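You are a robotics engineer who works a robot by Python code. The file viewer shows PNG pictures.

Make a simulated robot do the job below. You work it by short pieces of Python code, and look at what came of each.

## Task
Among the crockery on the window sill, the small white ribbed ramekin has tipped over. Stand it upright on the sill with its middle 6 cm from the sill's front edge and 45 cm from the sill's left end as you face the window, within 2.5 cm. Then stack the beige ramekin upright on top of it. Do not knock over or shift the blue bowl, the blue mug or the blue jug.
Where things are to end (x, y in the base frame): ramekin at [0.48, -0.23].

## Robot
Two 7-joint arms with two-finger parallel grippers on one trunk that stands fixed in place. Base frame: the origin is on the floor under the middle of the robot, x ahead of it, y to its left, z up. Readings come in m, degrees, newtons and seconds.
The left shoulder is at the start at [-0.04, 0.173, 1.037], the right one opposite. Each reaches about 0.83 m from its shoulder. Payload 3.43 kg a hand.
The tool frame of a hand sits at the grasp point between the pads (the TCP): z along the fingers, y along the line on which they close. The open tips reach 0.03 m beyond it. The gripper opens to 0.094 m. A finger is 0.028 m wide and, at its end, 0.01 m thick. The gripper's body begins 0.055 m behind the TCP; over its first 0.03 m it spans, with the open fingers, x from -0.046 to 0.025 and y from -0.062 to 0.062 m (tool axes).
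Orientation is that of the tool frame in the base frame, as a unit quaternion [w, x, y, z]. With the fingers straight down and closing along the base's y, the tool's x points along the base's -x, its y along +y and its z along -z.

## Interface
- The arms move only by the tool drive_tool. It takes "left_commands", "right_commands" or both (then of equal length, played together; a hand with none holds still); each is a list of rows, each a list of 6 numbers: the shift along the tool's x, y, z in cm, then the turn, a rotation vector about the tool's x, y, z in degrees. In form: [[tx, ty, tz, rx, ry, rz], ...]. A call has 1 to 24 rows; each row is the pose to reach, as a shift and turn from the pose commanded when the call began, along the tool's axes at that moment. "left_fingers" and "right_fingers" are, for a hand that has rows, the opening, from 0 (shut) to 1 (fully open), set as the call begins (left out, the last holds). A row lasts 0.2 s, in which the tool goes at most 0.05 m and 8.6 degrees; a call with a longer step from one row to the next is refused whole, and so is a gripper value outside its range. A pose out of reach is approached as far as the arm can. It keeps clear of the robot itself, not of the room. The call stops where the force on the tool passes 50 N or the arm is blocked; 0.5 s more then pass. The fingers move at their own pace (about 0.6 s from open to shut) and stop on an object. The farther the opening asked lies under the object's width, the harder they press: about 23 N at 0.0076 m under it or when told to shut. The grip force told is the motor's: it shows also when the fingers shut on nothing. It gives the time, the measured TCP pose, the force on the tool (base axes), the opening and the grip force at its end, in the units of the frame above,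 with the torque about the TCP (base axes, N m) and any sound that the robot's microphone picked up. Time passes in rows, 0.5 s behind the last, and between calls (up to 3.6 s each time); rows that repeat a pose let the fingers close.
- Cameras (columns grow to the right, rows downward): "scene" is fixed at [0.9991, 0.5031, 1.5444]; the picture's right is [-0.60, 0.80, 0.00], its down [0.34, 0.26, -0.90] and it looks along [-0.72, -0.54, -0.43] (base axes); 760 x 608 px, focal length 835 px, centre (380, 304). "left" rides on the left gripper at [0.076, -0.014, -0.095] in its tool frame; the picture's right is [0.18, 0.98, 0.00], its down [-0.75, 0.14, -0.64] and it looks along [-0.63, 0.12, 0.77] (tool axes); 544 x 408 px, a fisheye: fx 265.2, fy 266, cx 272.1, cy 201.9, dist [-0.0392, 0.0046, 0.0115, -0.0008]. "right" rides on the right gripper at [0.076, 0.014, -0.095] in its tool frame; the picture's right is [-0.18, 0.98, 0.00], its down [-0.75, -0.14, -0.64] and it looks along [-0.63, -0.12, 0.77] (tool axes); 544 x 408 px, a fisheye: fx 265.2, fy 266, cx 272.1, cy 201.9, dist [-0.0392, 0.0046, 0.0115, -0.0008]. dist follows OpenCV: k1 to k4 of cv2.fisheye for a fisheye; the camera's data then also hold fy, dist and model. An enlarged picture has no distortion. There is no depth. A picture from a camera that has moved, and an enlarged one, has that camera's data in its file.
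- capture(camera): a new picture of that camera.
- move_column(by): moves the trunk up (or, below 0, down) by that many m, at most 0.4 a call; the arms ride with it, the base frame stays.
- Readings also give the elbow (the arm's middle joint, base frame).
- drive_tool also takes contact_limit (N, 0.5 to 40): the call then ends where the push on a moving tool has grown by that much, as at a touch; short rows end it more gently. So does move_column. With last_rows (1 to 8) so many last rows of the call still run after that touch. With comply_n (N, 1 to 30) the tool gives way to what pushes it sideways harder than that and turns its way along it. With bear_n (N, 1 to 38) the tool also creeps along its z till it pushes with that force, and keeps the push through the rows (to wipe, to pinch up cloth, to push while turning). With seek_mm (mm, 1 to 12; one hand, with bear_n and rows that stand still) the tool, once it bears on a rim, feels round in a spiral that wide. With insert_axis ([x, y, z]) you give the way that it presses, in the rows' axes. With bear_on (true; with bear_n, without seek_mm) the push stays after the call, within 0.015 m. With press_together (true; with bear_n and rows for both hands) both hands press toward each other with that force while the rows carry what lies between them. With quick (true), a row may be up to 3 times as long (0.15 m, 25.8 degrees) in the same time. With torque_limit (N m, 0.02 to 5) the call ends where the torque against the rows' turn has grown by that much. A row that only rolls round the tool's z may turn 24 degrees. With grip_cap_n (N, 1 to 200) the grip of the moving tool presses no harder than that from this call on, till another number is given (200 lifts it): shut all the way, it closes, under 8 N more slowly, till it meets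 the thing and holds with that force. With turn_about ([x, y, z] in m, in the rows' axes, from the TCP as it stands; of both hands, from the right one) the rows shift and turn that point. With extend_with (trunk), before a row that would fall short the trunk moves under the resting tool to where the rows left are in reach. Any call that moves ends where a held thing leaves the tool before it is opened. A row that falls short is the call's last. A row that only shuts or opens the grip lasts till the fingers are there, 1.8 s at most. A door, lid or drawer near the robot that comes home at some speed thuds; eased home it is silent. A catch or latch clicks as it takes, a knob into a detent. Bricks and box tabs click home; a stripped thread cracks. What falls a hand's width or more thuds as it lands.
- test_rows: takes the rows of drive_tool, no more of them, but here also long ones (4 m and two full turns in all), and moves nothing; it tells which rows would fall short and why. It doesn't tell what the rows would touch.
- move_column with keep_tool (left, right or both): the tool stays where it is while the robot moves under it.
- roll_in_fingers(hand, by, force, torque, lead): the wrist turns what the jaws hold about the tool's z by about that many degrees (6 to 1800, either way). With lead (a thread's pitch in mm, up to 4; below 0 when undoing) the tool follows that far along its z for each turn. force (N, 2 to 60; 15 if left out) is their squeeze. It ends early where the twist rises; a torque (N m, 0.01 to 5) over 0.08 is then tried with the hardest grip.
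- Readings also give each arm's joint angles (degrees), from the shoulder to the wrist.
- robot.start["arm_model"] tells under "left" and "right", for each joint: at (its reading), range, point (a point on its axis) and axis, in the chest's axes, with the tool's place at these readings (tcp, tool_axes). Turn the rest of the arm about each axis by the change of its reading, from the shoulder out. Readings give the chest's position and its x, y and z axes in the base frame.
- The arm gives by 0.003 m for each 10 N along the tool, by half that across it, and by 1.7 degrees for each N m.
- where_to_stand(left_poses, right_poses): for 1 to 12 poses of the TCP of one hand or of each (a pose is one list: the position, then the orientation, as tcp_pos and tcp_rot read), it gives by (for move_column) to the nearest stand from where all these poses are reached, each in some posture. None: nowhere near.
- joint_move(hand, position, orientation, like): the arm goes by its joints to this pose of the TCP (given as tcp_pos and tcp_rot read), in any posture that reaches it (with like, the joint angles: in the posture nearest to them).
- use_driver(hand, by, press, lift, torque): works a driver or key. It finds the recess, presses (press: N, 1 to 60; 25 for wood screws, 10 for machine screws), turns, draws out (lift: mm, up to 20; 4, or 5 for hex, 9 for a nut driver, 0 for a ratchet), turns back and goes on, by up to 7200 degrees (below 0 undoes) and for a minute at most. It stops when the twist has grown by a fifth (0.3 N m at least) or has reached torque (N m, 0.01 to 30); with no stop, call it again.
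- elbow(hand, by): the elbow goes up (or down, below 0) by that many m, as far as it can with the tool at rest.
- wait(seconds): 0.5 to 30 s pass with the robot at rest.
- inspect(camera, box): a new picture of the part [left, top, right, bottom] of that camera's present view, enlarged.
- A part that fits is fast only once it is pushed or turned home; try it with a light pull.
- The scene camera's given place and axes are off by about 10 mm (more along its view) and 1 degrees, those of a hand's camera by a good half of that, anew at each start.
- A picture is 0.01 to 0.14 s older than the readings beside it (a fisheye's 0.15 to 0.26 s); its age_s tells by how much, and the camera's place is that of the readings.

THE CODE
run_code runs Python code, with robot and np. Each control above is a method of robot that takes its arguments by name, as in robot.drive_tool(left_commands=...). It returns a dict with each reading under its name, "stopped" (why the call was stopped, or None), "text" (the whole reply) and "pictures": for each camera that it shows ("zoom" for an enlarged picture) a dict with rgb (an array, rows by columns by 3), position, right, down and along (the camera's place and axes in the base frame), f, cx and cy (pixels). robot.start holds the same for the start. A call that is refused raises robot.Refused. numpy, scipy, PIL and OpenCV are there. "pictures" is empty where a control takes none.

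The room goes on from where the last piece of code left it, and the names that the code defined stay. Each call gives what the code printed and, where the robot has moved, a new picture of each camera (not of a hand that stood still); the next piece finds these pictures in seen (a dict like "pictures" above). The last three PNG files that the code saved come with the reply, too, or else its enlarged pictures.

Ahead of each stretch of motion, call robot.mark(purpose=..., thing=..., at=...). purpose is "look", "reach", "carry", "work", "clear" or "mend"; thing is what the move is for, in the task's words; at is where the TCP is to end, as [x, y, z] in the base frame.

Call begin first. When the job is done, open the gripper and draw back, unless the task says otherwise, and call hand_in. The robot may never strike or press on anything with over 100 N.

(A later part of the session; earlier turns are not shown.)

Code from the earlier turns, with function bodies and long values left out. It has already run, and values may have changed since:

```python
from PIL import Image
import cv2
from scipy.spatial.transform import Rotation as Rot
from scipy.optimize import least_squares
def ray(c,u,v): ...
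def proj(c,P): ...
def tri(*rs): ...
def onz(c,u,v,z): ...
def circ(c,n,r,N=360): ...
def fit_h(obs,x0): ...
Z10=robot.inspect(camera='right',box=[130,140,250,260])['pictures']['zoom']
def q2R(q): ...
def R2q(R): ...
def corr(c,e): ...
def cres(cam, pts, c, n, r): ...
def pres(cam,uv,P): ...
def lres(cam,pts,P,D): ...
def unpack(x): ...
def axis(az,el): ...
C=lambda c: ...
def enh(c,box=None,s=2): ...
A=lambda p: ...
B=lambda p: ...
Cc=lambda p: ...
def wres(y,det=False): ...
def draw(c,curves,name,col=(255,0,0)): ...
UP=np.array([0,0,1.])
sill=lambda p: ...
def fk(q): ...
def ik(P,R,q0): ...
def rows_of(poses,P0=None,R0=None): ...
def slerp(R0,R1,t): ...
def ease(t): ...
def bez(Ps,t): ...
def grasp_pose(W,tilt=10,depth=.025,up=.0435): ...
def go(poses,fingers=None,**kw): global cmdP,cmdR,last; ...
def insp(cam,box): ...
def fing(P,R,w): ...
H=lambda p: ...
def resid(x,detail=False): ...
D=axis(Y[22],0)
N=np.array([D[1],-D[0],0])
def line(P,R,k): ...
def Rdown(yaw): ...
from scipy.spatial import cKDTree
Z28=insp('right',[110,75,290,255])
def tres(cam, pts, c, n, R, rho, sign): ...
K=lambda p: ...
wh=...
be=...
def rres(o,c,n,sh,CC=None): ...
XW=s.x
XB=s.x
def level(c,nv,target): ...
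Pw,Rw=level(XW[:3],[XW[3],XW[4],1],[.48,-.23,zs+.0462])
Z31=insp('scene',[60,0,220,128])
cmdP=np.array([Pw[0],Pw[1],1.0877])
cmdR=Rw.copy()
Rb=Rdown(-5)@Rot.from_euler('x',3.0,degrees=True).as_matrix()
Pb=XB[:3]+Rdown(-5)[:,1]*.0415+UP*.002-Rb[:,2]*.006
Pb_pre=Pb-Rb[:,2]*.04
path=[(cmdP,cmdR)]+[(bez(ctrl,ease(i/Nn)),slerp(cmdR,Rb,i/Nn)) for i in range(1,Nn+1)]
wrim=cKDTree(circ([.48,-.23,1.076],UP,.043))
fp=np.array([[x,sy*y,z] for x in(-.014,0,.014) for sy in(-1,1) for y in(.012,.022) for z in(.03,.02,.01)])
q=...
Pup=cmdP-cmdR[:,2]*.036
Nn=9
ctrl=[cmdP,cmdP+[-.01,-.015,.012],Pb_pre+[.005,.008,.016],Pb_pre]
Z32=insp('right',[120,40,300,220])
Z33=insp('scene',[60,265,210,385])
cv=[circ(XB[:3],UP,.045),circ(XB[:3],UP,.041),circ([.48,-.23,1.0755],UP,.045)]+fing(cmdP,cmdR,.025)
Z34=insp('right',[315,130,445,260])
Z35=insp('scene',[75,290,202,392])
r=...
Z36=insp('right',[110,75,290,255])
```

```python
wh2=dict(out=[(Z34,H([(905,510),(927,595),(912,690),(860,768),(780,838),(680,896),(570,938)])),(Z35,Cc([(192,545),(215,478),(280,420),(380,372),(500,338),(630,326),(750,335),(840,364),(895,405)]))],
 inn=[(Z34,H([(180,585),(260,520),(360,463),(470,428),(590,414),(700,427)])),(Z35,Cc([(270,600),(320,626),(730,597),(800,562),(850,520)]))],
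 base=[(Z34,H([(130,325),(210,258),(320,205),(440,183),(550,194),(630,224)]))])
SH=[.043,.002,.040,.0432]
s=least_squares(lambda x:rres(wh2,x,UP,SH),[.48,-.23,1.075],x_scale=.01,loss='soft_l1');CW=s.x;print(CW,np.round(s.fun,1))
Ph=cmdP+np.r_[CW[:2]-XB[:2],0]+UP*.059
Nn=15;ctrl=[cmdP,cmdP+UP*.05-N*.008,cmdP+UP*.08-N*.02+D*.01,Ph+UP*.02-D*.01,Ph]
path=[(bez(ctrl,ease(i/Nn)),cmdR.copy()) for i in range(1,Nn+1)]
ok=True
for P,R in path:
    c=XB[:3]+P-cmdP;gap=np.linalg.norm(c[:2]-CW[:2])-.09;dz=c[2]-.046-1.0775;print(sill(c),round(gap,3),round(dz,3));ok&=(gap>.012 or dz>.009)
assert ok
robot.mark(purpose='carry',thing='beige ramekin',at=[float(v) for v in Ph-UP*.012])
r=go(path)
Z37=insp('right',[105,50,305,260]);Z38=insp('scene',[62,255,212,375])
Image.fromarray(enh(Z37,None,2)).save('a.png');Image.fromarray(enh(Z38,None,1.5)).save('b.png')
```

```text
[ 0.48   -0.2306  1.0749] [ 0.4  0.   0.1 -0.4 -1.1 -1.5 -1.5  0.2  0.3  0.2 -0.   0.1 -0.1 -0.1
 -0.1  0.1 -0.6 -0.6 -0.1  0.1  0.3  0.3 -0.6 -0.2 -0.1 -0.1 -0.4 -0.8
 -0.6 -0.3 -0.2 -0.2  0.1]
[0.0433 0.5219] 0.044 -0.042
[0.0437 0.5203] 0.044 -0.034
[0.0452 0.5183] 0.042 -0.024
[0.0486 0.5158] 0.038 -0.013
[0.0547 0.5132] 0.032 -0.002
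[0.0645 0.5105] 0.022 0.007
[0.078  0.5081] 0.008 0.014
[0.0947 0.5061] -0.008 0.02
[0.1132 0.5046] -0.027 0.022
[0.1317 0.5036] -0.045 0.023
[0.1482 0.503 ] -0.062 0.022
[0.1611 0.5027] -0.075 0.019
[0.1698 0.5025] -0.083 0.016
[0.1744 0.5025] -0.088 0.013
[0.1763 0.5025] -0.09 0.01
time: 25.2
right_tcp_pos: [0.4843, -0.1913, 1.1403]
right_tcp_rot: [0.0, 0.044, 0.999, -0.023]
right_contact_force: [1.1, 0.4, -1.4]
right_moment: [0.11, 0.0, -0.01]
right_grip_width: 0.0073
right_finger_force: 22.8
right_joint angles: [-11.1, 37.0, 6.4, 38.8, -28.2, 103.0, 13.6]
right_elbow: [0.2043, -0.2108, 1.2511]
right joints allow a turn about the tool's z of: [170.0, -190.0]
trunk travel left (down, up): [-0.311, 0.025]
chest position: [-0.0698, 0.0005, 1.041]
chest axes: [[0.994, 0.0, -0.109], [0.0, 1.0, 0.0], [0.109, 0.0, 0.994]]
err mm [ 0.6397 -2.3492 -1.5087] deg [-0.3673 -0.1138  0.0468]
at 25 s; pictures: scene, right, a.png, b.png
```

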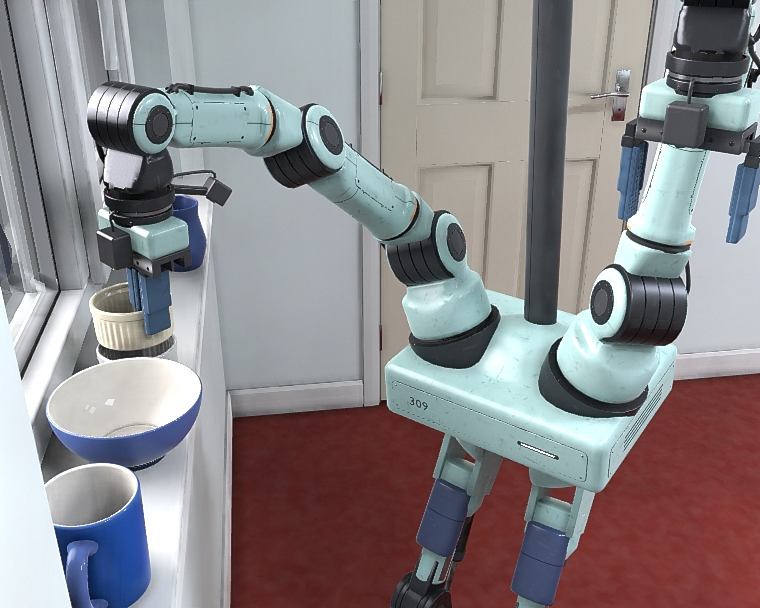

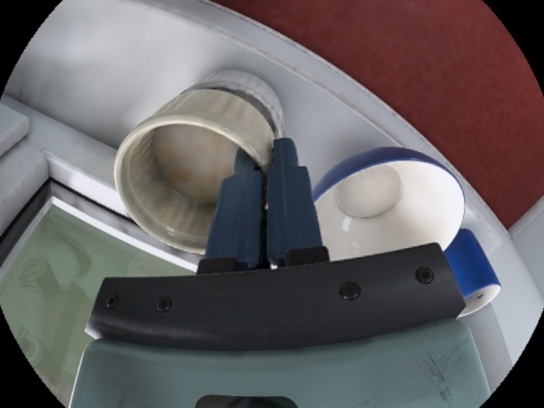

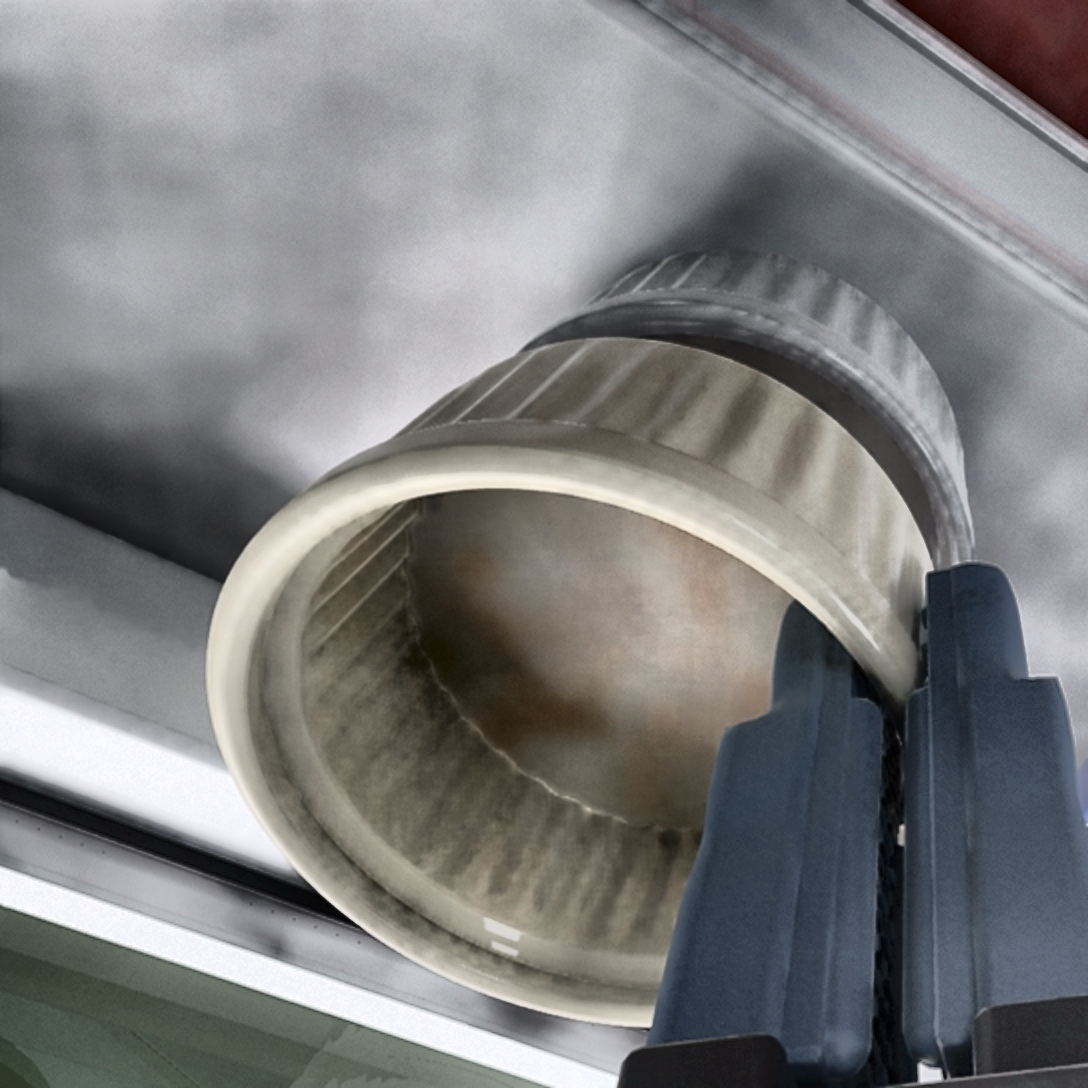

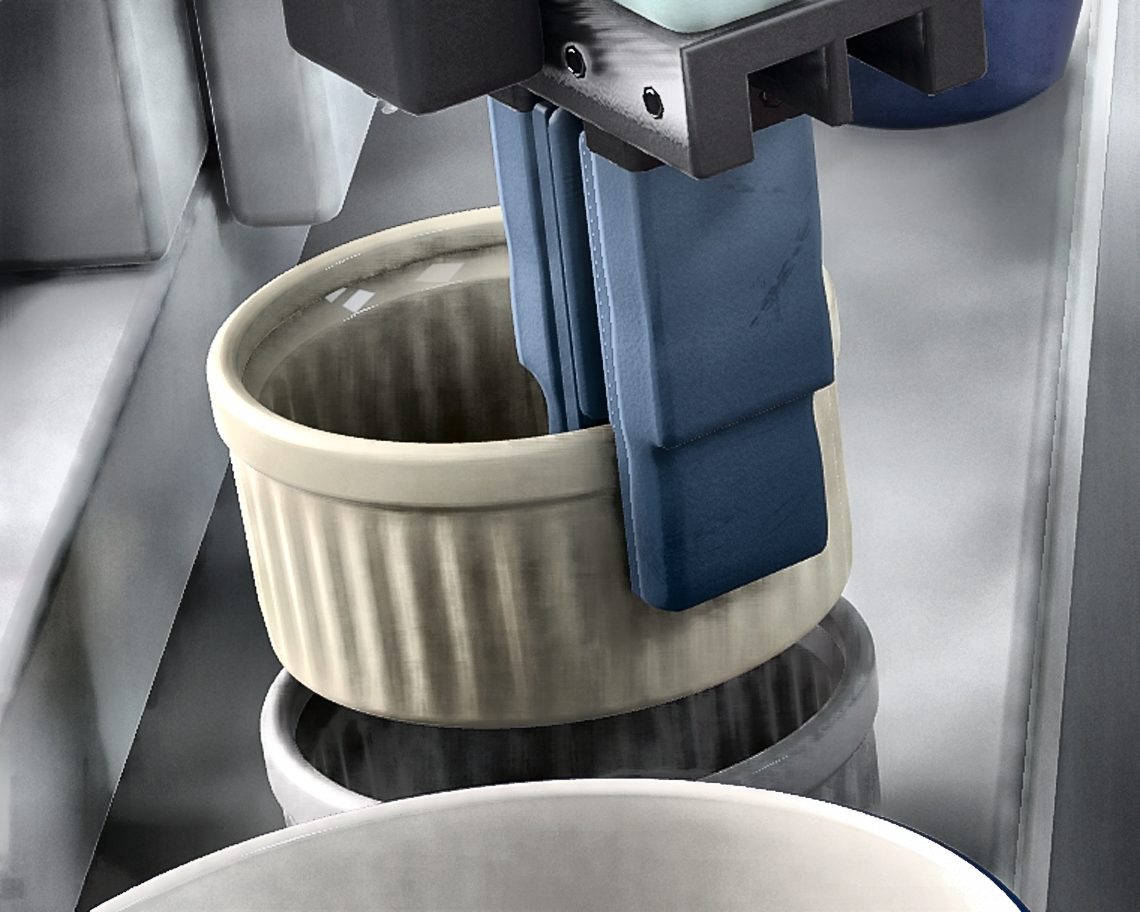

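```python
be2=dict(out=[(Z37,H([(250,540),(218,605),(205,680),(222,760),(275,845),(350,917),(450,977),(550,1012),(645,1027)])),(Z38,Cc([(206,372),(228,320),(290,271),(380,231),(490,206)]))],
 inn=[(Z37,H([(370,511),(430,494),(500,488),(590,497),(680,527),(750,569),(795,602)])),(Z38,Cc([(270,411),(330,433),(420,443),(510,439),(600,426)]))],
 base=[(Z37,H([(570,340),(630,337),(710,352),(790,390),(860,448),(905,510)])),(Z38,Cc([(300,682),(360,711),(470,728),(580,722),(690,695),(780,652),(830,610)]))])
wh3=dict(out=[wh2['out'][1]],inn=[wh2['inn'][1],(Z37,H([(680,334),(740,343),(810,372),(870,418),(915,475),(935,525)]))],
 base=[(Z37,H([(690,253),(740,251),(800,262),(860,293),(915,343),(950,405)]))])
def shift(t):
    def CC(k):
        d=C(k)
        if k['cam']=='right': d['position']=d['position']+t
        return d
    return CC
def f(x):
    CC=shift(x[8:11]);sh=[x[11],.002,x[12],x[13]]
    return np.r_[rres(be2,x[:3],[x[3],x[4],1],sh,CC)/.3,rres(wh3,x[5:8],UP,sh,CC)/.3,x[8:11]/.002]
s=least_squares(f,[.48,-.231,1.133,0,0,*CW,0,0,0,.043,.04,.043],x_scale=.01,loss='soft_l1');X=s.x
nb=np.array([X[3],X[4],1]);nb/=np.linalg.norm(nb)
print(X,np.degrees(X[3:5]),np.round(s.fun*.3,1));print('base centre - white rim',(X[:3]-nb*(X[13]+.003)-X[5:8])*1000)
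```

```text
[ 0.4795 -0.2302  1.1352 -0.002  -0.0088  0.4823 -0.2271  1.0772  0.0017
 -0.001  -0.0001  0.0425  0.0398  0.042 ] [-0.115  -0.5046] [ 0.  -0.3  0.1  0.2  0.  -0.  -0.1 -0.1  0.1  0.1 -0.3 -0.3  0.   0.
 -0.2 -0.2 -0.1  0.2  0.2 -0.2 -0.1 -0.1 -0.  -0.1 -0.1  0.2 -0.1  0.
  0.  -0.1 -0.2 -0.2 -0.2 -0.2 -0.1  0.1  0.1  0.1  0.2  0.6  0.6  0.3
  0.   0.1 -0.1 -0.1 -0.1  0.1 -0.2  0.1  0.1  0.1 -0.2  0.2  0.3  0.2
  0.  -0.1 -0.5 -0.1 -0.1  0.1  0.1  0.4  0.3  0.2 -0.1 -0. ]
base centre - white rim [-2.6855 -2.7561 13.0374]
at 25 s; pictures: none, as the robot has not moved
```

```python
Z39=insp('right',[175,55,295,160]);Z40=insp('scene',[72,275,199,377])
Image.fromarray(enh(Z39,None,2)).save('a.png')
Image.fromarray(cv2.resize(Z39['rgb'],None,fx=2,fy=2,interpolation=cv2.INTER_CUBIC)).save('b.png')
Image.fromarray(enh(Z40,[100,330,680,560],2)).save('c.png')
```

```text
at 25 s; pictures: a.png, b.png, c.png
```

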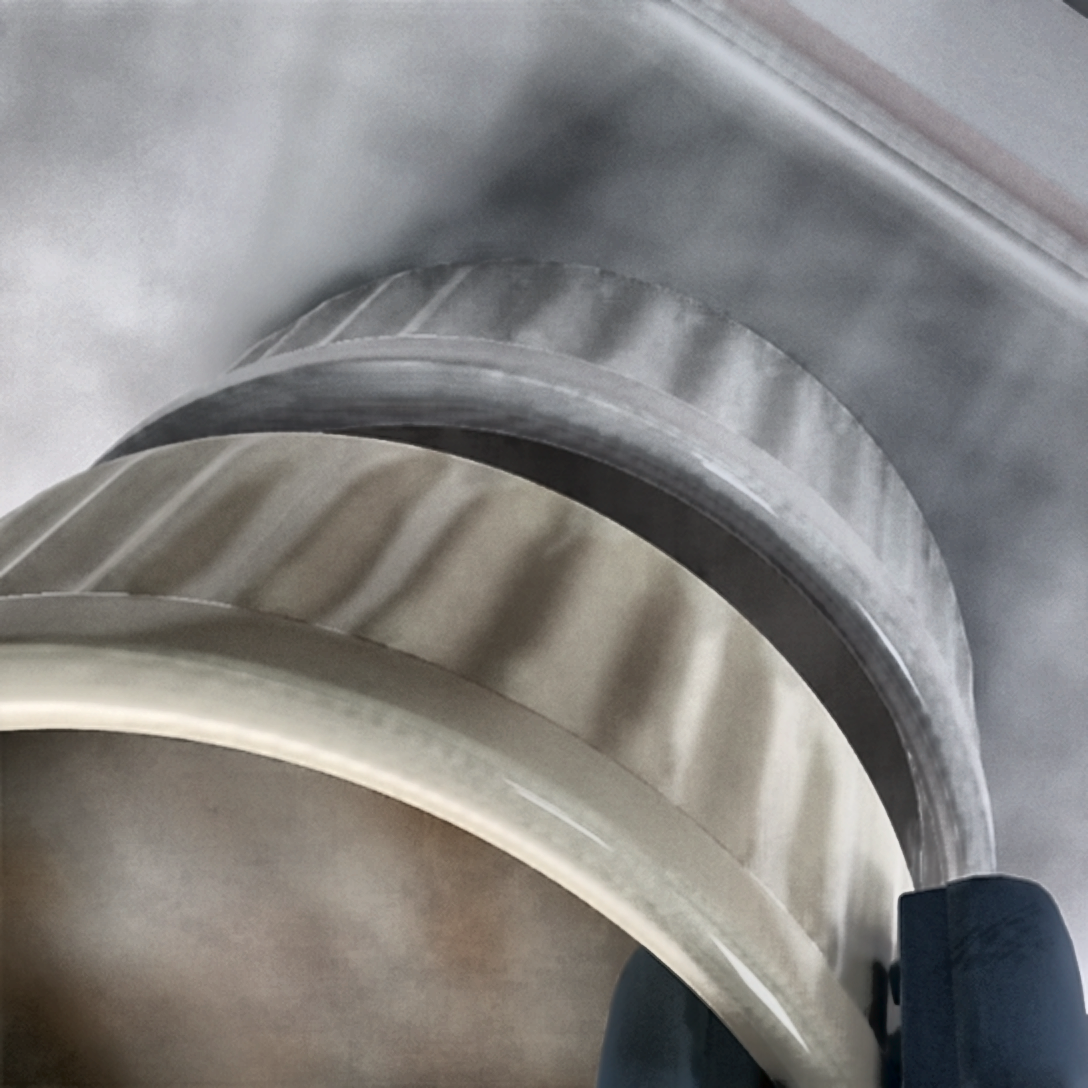

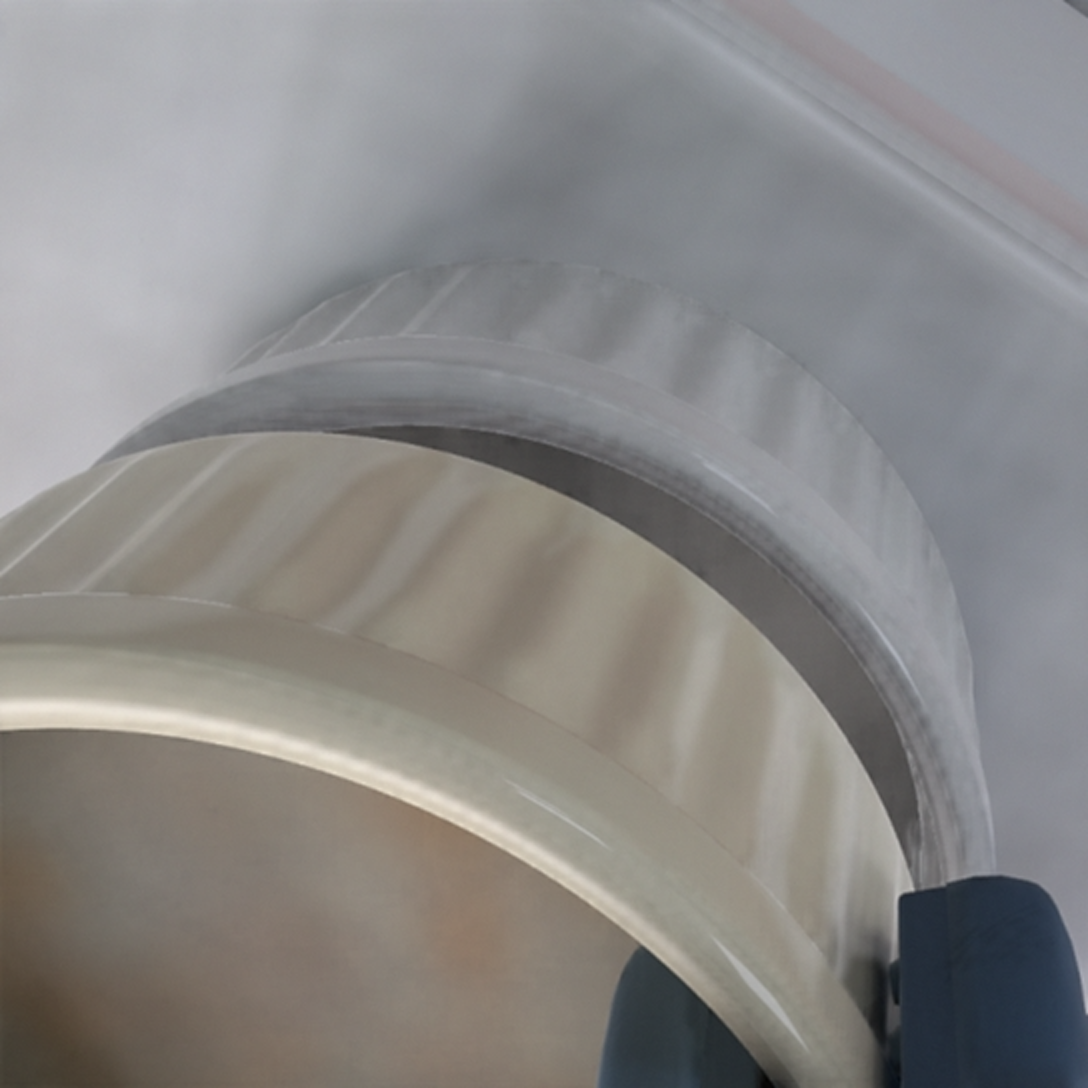

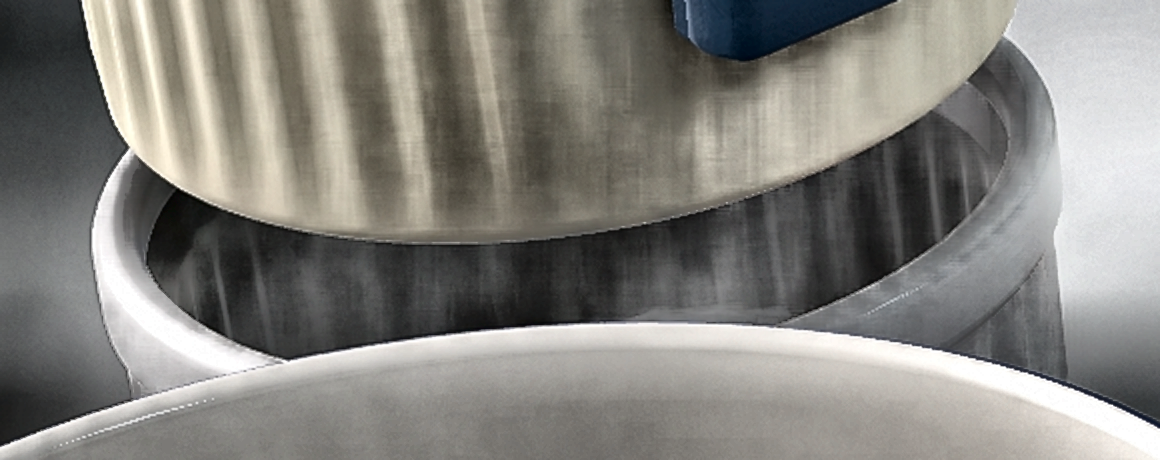

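```python
G=lambda p:[(100+u/2,330+v/2) for u,v in p]
wh4=dict(out=wh2['out']+[(Z40,G([(125,155),(100,195),(90,245),(1030,63),(1052,105)]))],
  inn=wh2['inn']+[(Z39,H([(340,430),(430,425),(520,437),(610,465),(700,512),(780,571),(850,650),(895,725)])),(Z40,G([(170,300),(220,335),(275,357),(800,318),(880,280),(950,232)]))],
  base=wh2['base']+[(Z39,H([(420,268),(520,260),(620,273),(720,313),(800,366),(880,447),(940,550)]))],
  lip=[(Z39,H([(320,344),(420,335),(520,346),(620,377),(720,428),(820,510)])),(Z34,H([(215,452),(300,402),(400,362),(500,340),(600,335),(700,347)]))])
wh['lip']=[(Z28,H([(420,301),(520,290),(620,299),(720,330),(800,369),(865,412)]))]
be3=dict(out=be2['out'],inn=be2['inn']+[(Z39,H([(60,729),(200,741),(350,781),(480,839),(600,918)]))],
  base=be2['base']+[(Z39,H([(200,437),(310,432),(430,449),(540,484),(650,543),(750,621),(830,714),(880,797)])),(Z40,G([(160,179),(250,218),(350,238),(460,244),(600,230),(750,196),(880,142),(970,80)]))],
  lip=[(Z39,H([(60,592),(200,601),(350,635),(480,686),(600,753),(700,826)]))])
def rr(o,c,n,sh,CC):
    n=np.array(n,float)/np.linalg.norm(n)
    r=[rres(o,c,n,sh[:4],CC)]+[cres(CC(k),p,c-n*sh[4],n,sh[5]) for k,p in o.get('lip',[])]
    return np.concatenate(r)
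stops=[Z10,Z28,Z34,Z37]
def mk(x):
    def CC(k):
        if k['cam']=='scene': return C(k)
        i=[np.allclose(k['position'],z['position'],atol=.006) for z in stops].index(True)
        return corr(corr(C(k),x[24:30]),x[6*i:6*i+6])
    return CC
def f(x):
    CC=mk(x[28:]);sw,sb=x[16:22],x[22:28]
    pr=np.r_[np.tile([.0015]*3+[.003]*3,4),[.0015]*3+[.005]*3]
    return np.r_[rr(be3,x[:3],[x[3],x[4],1],sb,CC)/.25,rr(wh4,x[5:8],UP,sw,CC)/.25,rr(wh,x[8:11],[x[11],x[12],1],sw,CC)/.25,rr(be,x[13:16],UP,sb,CC)/.3,x[28:]/pr,(sw-sb)/.002,((x[7]-sw[3])-(x[15]-sb[3]))/.0005]
sh0=[.043,.002,.04,.043,.008,.0448]
s=least_squares(f,np.r_[X[:5],CW,XW[:5],XB[:3],sh0,sh0,np.zeros(30)],x_scale=.01,loss='soft_l1',max_nfev=25);X2=s.x
nb=np.array([X2[3],X2[4],1]);nb/=np.linalg.norm(nb)
print(X2[:8],np.degrees(X2[3:5]),'\n',X2[8:16],'\n',X2[16:22],X2[22:28],'\n',X2[28:].reshape(-1,6),np.sqrt(np.mean(s.fun**2)))
off=X2[:3]-nb*(X2[25]+.003)-X2[5:8];print('base centre - white rim',off*1000)
```

```text
[ 0.4788 -0.231   1.1344 -0.0025 -0.0096  0.4817 -0.2282  1.0764] [-0.1431 -0.5526] 
 [ 0.4802 -0.2298  1.0902  0.0154 -0.0697  0.4013 -0.3387  1.0754] 
 [0.0428 0.0021 0.0396 0.043  0.0069 0.0449] [0.0426 0.0022 0.0395 0.0419 0.0063 0.0448] 
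 [[-0.0003  0.0003  0.0004  0.0028  0.0009  0.0009]
 [ 0.0001  0.0001  0.0001  0.0007  0.0003 -0.0016]
 [ 0.0006  0.0012 -0.0028 -0.0026  0.002   0.0011]
 [-0.0012 -0.0008  0.0016 -0.0016 -0.0027 -0.0009]
 [-0.0006  0.0008  0.0002 -0.0018  0.0026 -0.0009]] 0.7366597994110695
base centre - white rim [-2.8124 -2.4185 13.1232]
at 25 s; pictures: none, as the robot has not moved
```

```python
base=X2[:3]-nb*(X2[25]+.003)
Ps,Rs=level(base,nb,X2[5:8]+UP*.001)
print(Ps-cmdP)
path=line(Ps+UP*.006,Rs,3)+[(Ps+UP*d,Rs) for d in (.004,.0025,.0015,.0005,-.0005,-.0015,-.0025,-.0035,-.0045,-.0055)]
robot.mark(purpose='carry',thing='beige ramekin',at=[float(v) for v in Ps])
r=go(path,contact_limit=2.5)
Z41=insp('right',[175,55,295,160]);Z42=insp('scene',[72,275,199,377])
```

```text
[ 0.0029  0.0029 -0.0125]
time: 28.0
right_tcp_pos: [0.4883, -0.1868, 1.1275]
right_tcp_rot: [0.0, 0.045, 0.999, -0.029]
right_contact_force: [-0.3, -0.2, -1.6]
right_moment: [0.09, -0.01, 0.04]
right_grip_width: 0.0073
right_finger_force: 22.9
right_joint angles: [-11.0, 37.1, 6.2, 41.5, -28.3, 100.7, 14.6]
right_elbow: [0.2043, -0.2108, 1.2511]
right joints allow a turn about the tool's z of: [170.0, -190.0]
trunk travel left (down, up): [-0.311, 0.025]
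chest position: [-0.0698, 0.0005, 1.041]
chest axes: [[0.994, 0.0, -0.1091], [0.0, 1.0, 0.0], [0.1091, 0.0, 0.994]]
stopped in row 12 (right hand): the force on the tool changed by as much as was asked; the commanded pose now lies on the row's line, as far along as the tool got
err mm [ 1.6973 -0.7697  3.7303] deg [-0.244  -0.2342  0.1679]
at 28 s; pictures: scene, right, 065_zoom.png, 066_zoom.png
```

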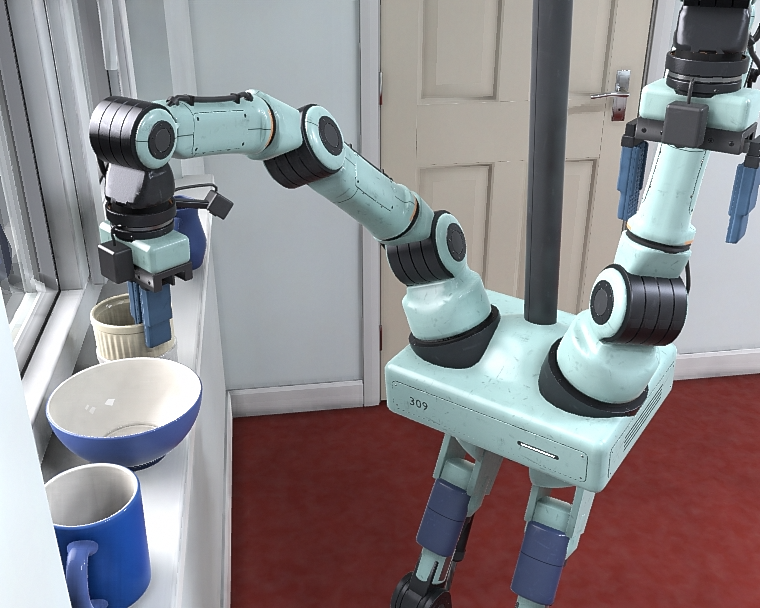

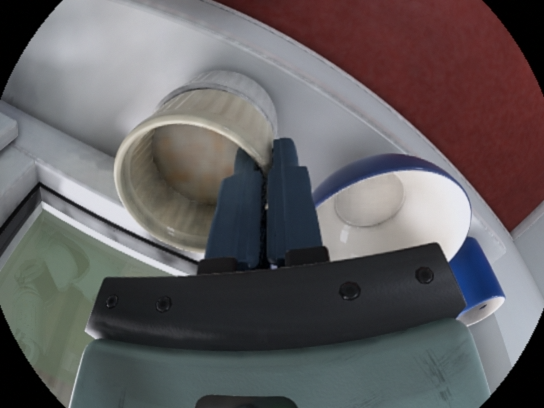

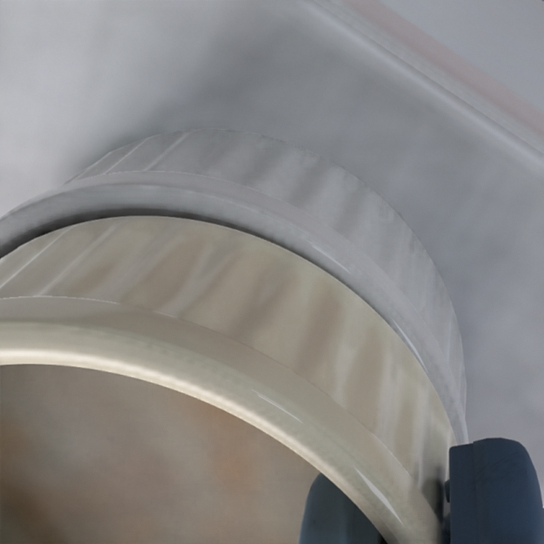

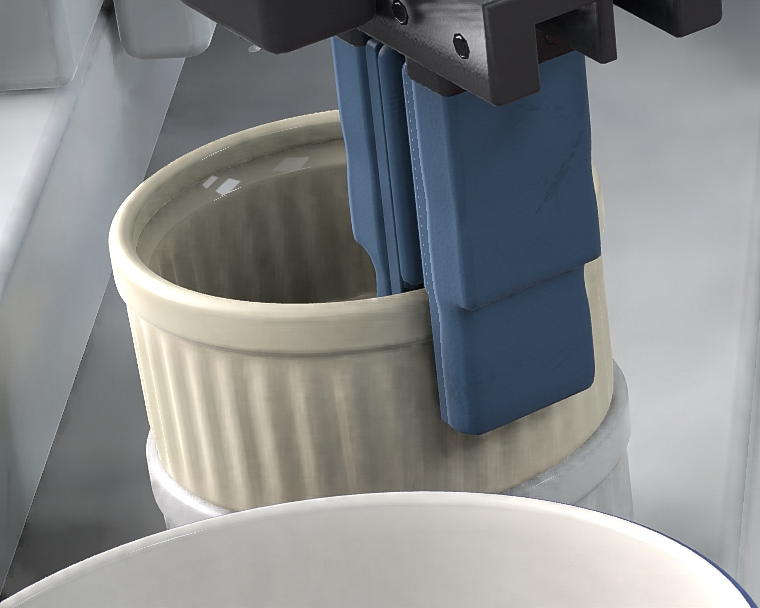

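```python
Z43=insp('right',[145,55,295,165])
Image.fromarray(enh(Z43,None,2)).save('a.png');Image.fromarray(enh(Z42,None,1.5)).save('b.png');Image.fromarray(enh(Z41,None,2)).save('c.png')
```

```text
at 28 s; pictures: a.png, b.png, c.png
```

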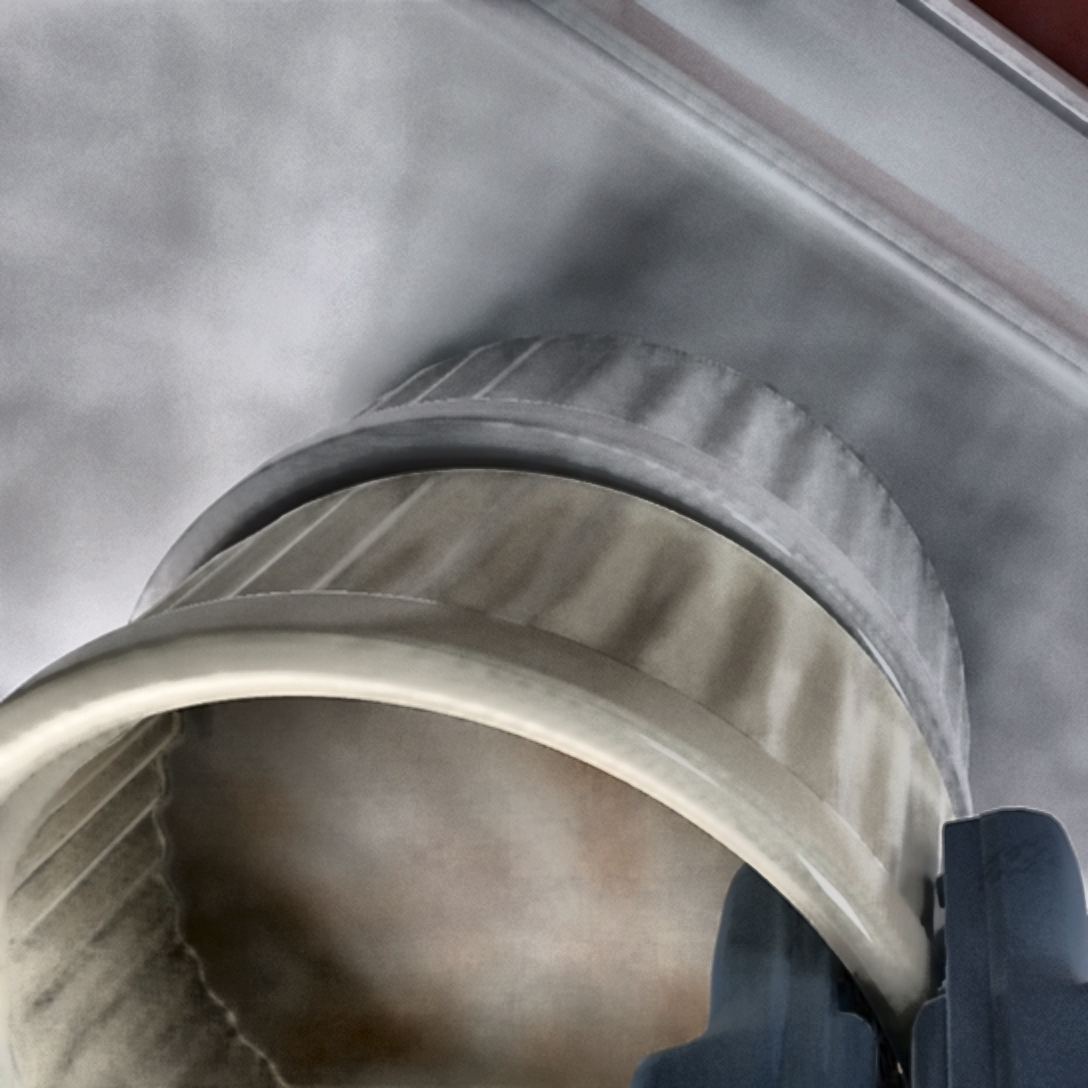

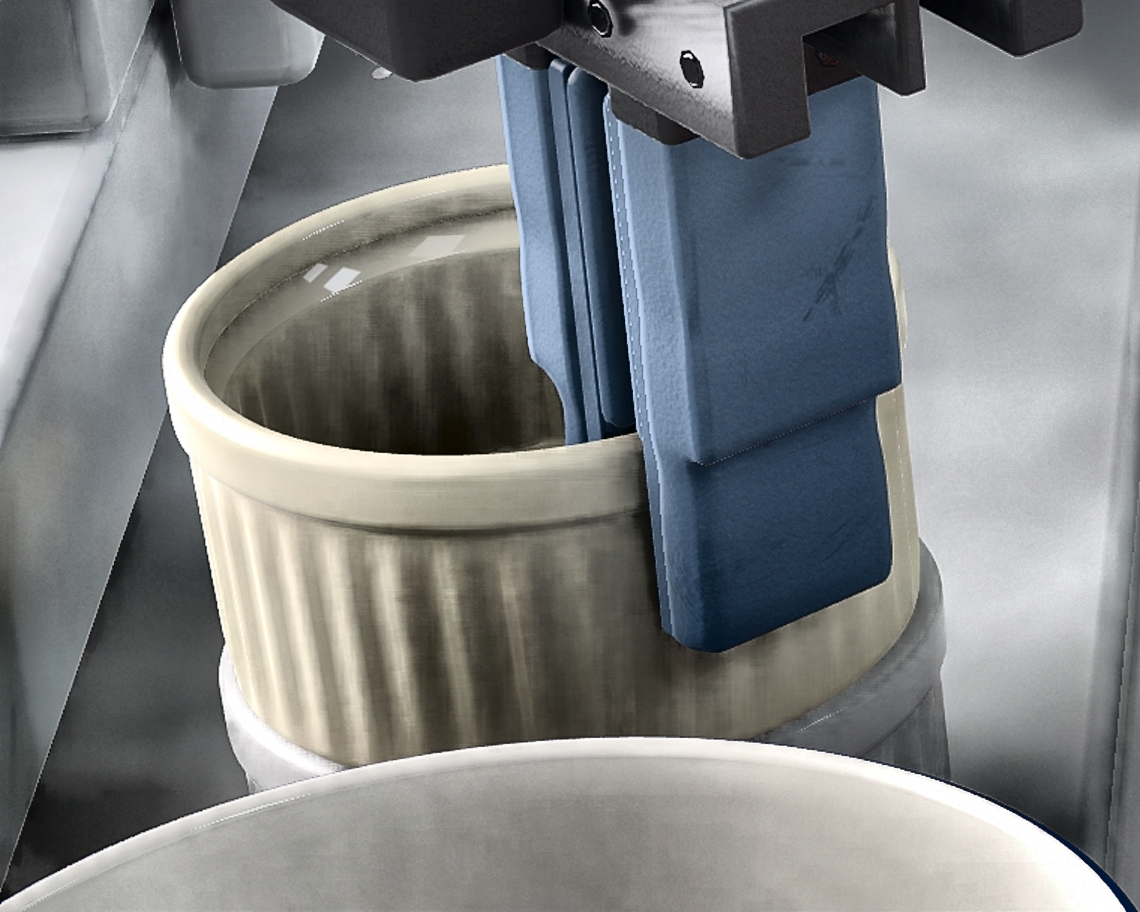

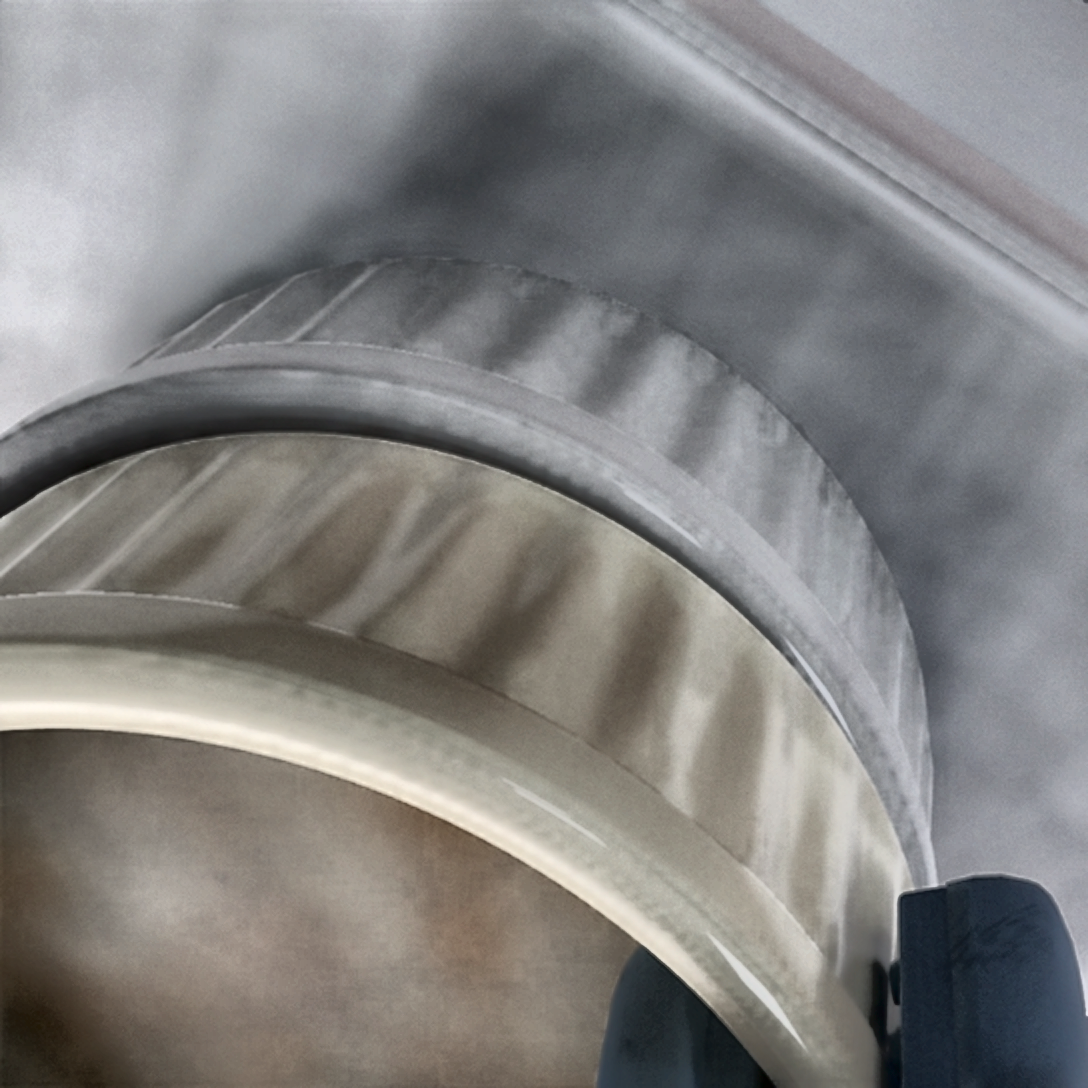

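```python
def repose(k,src):
    d=dict(k)
    for a in('position','right','down','along'):d[a]=src[a]
    return d
be4={key:[(repose(k,Z41),p) for k,p in v if k['cam']=='right'] for key,v in be3.items()}
be4['out'].append((Z42,Cc([(163,355),(188,298),(260,241),(370,192),(500,164)])))
be4['inn'].append((Z42,Cc([(240,418),(310,443),(420,456),(520,451),(620,435)])))
be4['base'].append((Z42,Cc([(265,722),(320,756),(770,729),(840,692),(895,645)])))
wh5={key:[(k,p) for k,p in v if k['cam']=='scene'] for key,v in wh4.items()}
wh5['base'].append((Z41,H([(310,270),(420,256),(520,268),(620,303),(720,363),(810,445),(880,550)])))
wh5['lip'].append((Z41,H([(200,350),(300,340),(400,349),(500,377),(600,425),(700,492)])))
def f(x):
    CC=lambda k:C(k) if k['cam']=='scene' else corr(corr(C(k),X2[52:58]),x[8:14])
    return np.r_[rr(be4,x[:3],[x[3],x[4],1],X2[22:28],CC)/.25,rr(wh5,x[5:8],UP,X2[16:22],CC)/.25,x[8:14]/([.0015]*3+[.003]*3)]
s=least_squares(f,np.r_[.482,-.228,1.122,0,0,X2[5:8],np.zeros(6)],x_scale=.01,loss='soft_l1');X3=s.x
nb=np.array([X3[3],X3[4],1]);nb/=np.linalg.norm(nb)
print(X3,np.degrees(X3[3:5]),np.sqrt(np.mean(s.fun**2)));print((X3[:3]-nb*(X2[25]+.003)-X3[5:8])*1000)
```

```text
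[ 0.4831 -0.2264  1.1227  0.0022 -0.002   0.4821 -0.2279  1.0766 -0.0004
 -0.0003 -0.      0.0021  0.0004  0.0006] [ 0.124  -0.1156] 0.6097106315111726
[0.9584 1.6044 1.1553]
at 28 s; pictures: none, as the robot has not moved
```

```python
Pn=cmdP+[-.0009,-.0013,-.0009]
robot.mark(purpose='carry',thing='beige ramekin',at=[float(v) for v in Pn])
r=go(line(Pn,cmdR,2))
Z44=insp('right',[175,55,295,160]);Z45=insp('scene',[72,275,199,377])
Image.fromarray(enh(Z44,None,2)).save('a.png');Image.fromarray(enh(Z45,None,1.5)).save('b.png')
```

```text
time: 28.7
right_tcp_pos: [0.4867, -0.1879, 1.1271]
right_tcp_rot: [0.0, 0.045, 0.999, -0.029]
right_contact_force: [1.7, 0.6, 0.1]
right_moment: [0.05, 0.03, 0.04]
right_grip_width: 0.0073
right_finger_force: 23.3
right_joint angles: [-10.9, 36.7, 6.2, 42.2, -28.3, 100.4, 14.6]
right_elbow: [0.1999, -0.2105, 1.2534]
right joints allow a turn about the tool's z of: [170.0, -190.0]
trunk travel left (down, up): [-0.311, 0.025]
chest position: [-0.0697, 0.0006, 1.0411]
chest axes: [[0.994, 0.0, -0.1091], [0.0, 1.0, -0.0001], [0.1091, 0.0001, 0.994]]
err mm [-0.7  0.2  0.5] deg [0. 0. 0.]
at 29 s; pictures: scene, a.png, b.png
```

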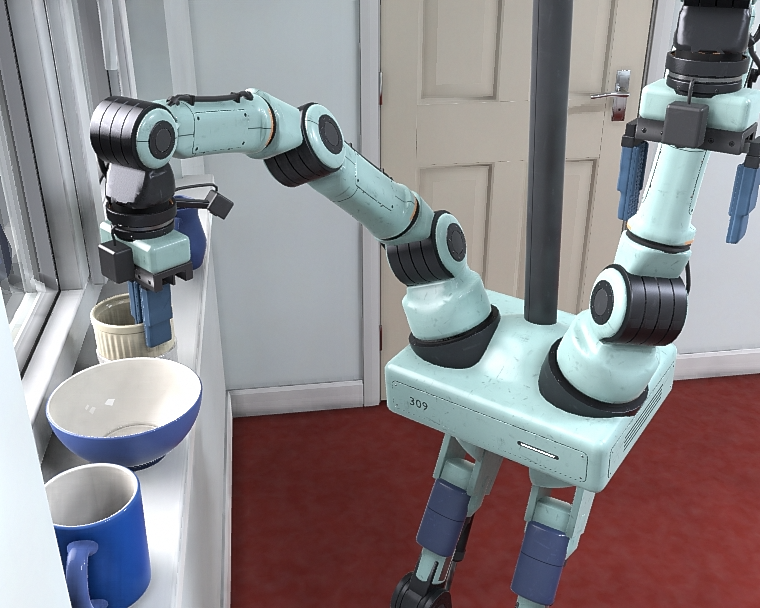

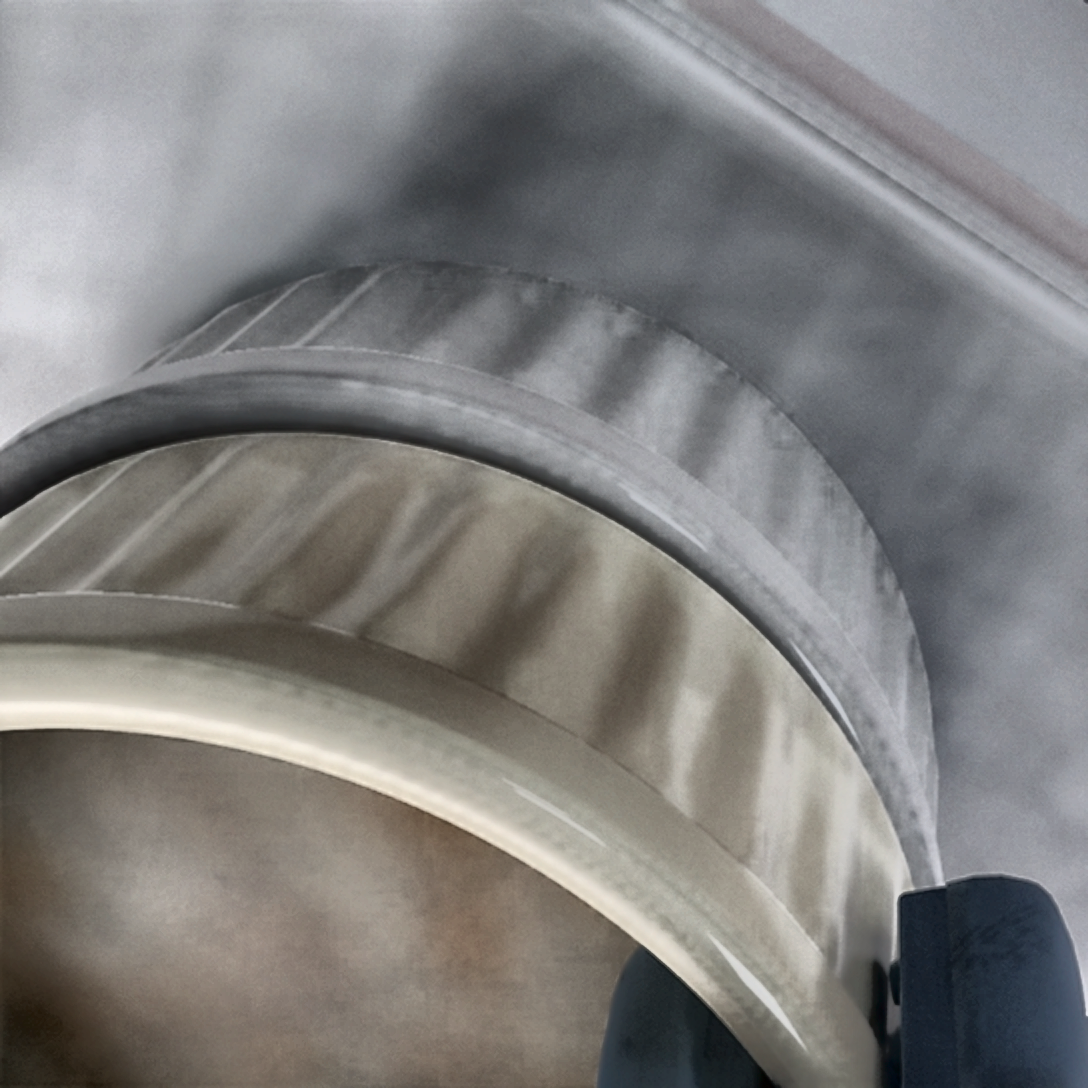

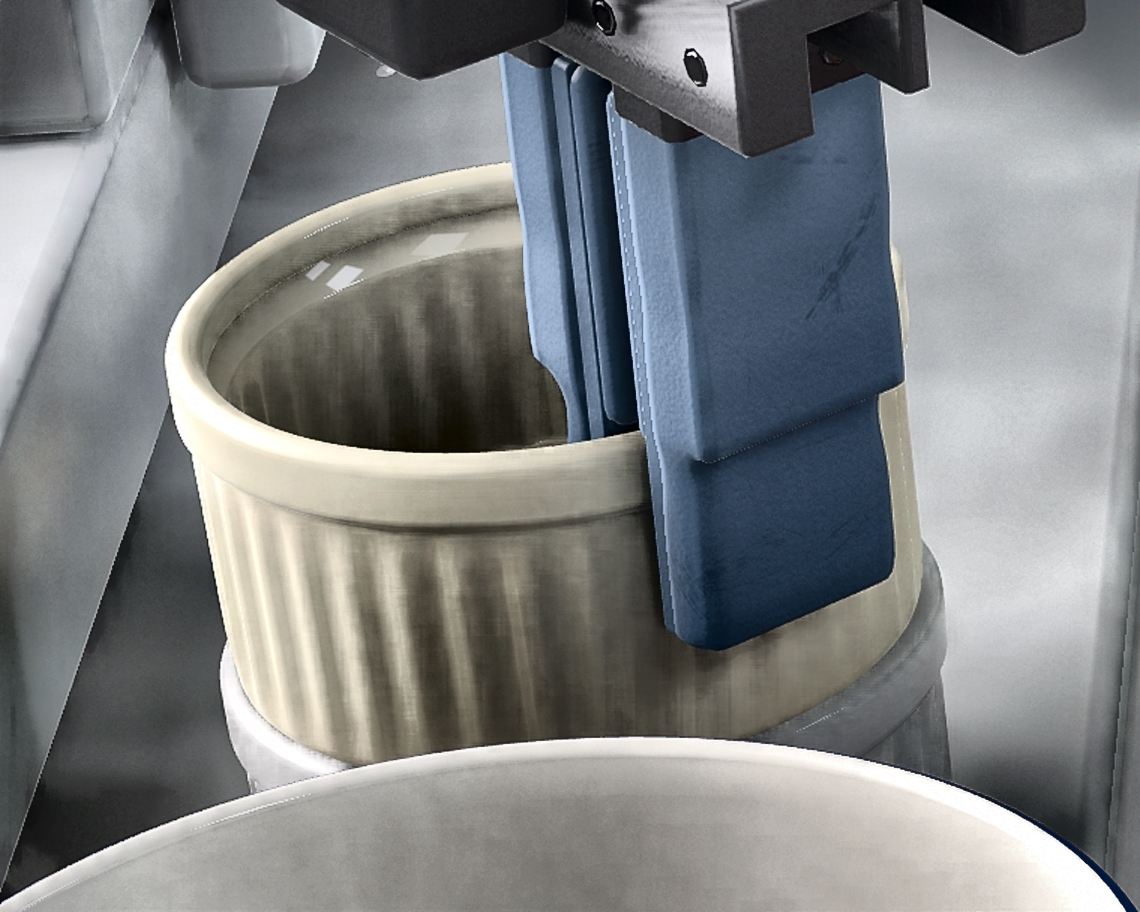

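```python
Pend=np.array([.35,-.15,1.23])
robot.mark(purpose='clear',thing='beige ramekin',at=[float(v) for v in Pend])
r=go([(cmdP,cmdR)],fingers=0.27)
Z46=insp('right',[105,50,305,260]);Z47=insp('scene',[72,275,199,377])
Nn=14;ctrl=[cmdP,cmdP-cmdR[:,2]*.045,cmdP-cmdR[:,2]*.06,cmdP+[-.03,.01,.07],Pend]
path=[(bez(ctrl,ease(i/Nn)),cmdR.copy()) for i in range(1,Nn+1)]
for P,R in path[:7]:print(cmdR.T@(P-cmdP))
print(robot.test_rows(right_commands=rows_of(path))['text'])
```

```text
time: 29.3
right_tcp_pos: [0.4848, -0.1888, 1.1257]
right_tcp_rot: [-0.001, 0.045, 0.999, -0.029]
right_contact_force: [0.7, 0.7, -0.4]
right_mean force: [-0.05, 0.43, -0.03]
right_moment: [-0.01, 0.0, -0.01]
right_grip_width: 0.0248
right_finger_force: 0.1
right_joint angles: [-10.7, 36.3, 6.2, 43.0, -28.2, 100.0, 14.7]
right_elbow: [0.2004, -0.2148, 1.2507]
right joints allow a turn about the tool's z of: [170.0, -190.0]
trunk travel left (down, up): [-0.311, 0.025]
chest position: [-0.0699, 0.0005, 1.041]
chest axes: [[0.9941, 0.0, -0.1089], [0.0, 1.0, 0.0], [0.1089, 0.0, 0.9941]]
err mm [-2.6 -0.7 -0.9] deg [ 0.0052  0.1144 -0.0033]
[ 0.     0.    -0.006]
[ 0.0001  0.     -0.0142]
[ 0.0004  0.     -0.0235]
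[ 0.0015  0.0002 -0.033 ]
[ 0.004   0.0005 -0.042 ]
[ 0.0087  0.001  -0.0503]
[ 0.0164  0.002  -0.0579]
every row is in reach
at 29 s; pictures: scene, right, 074_zoom.png, 075_zoom.png
```

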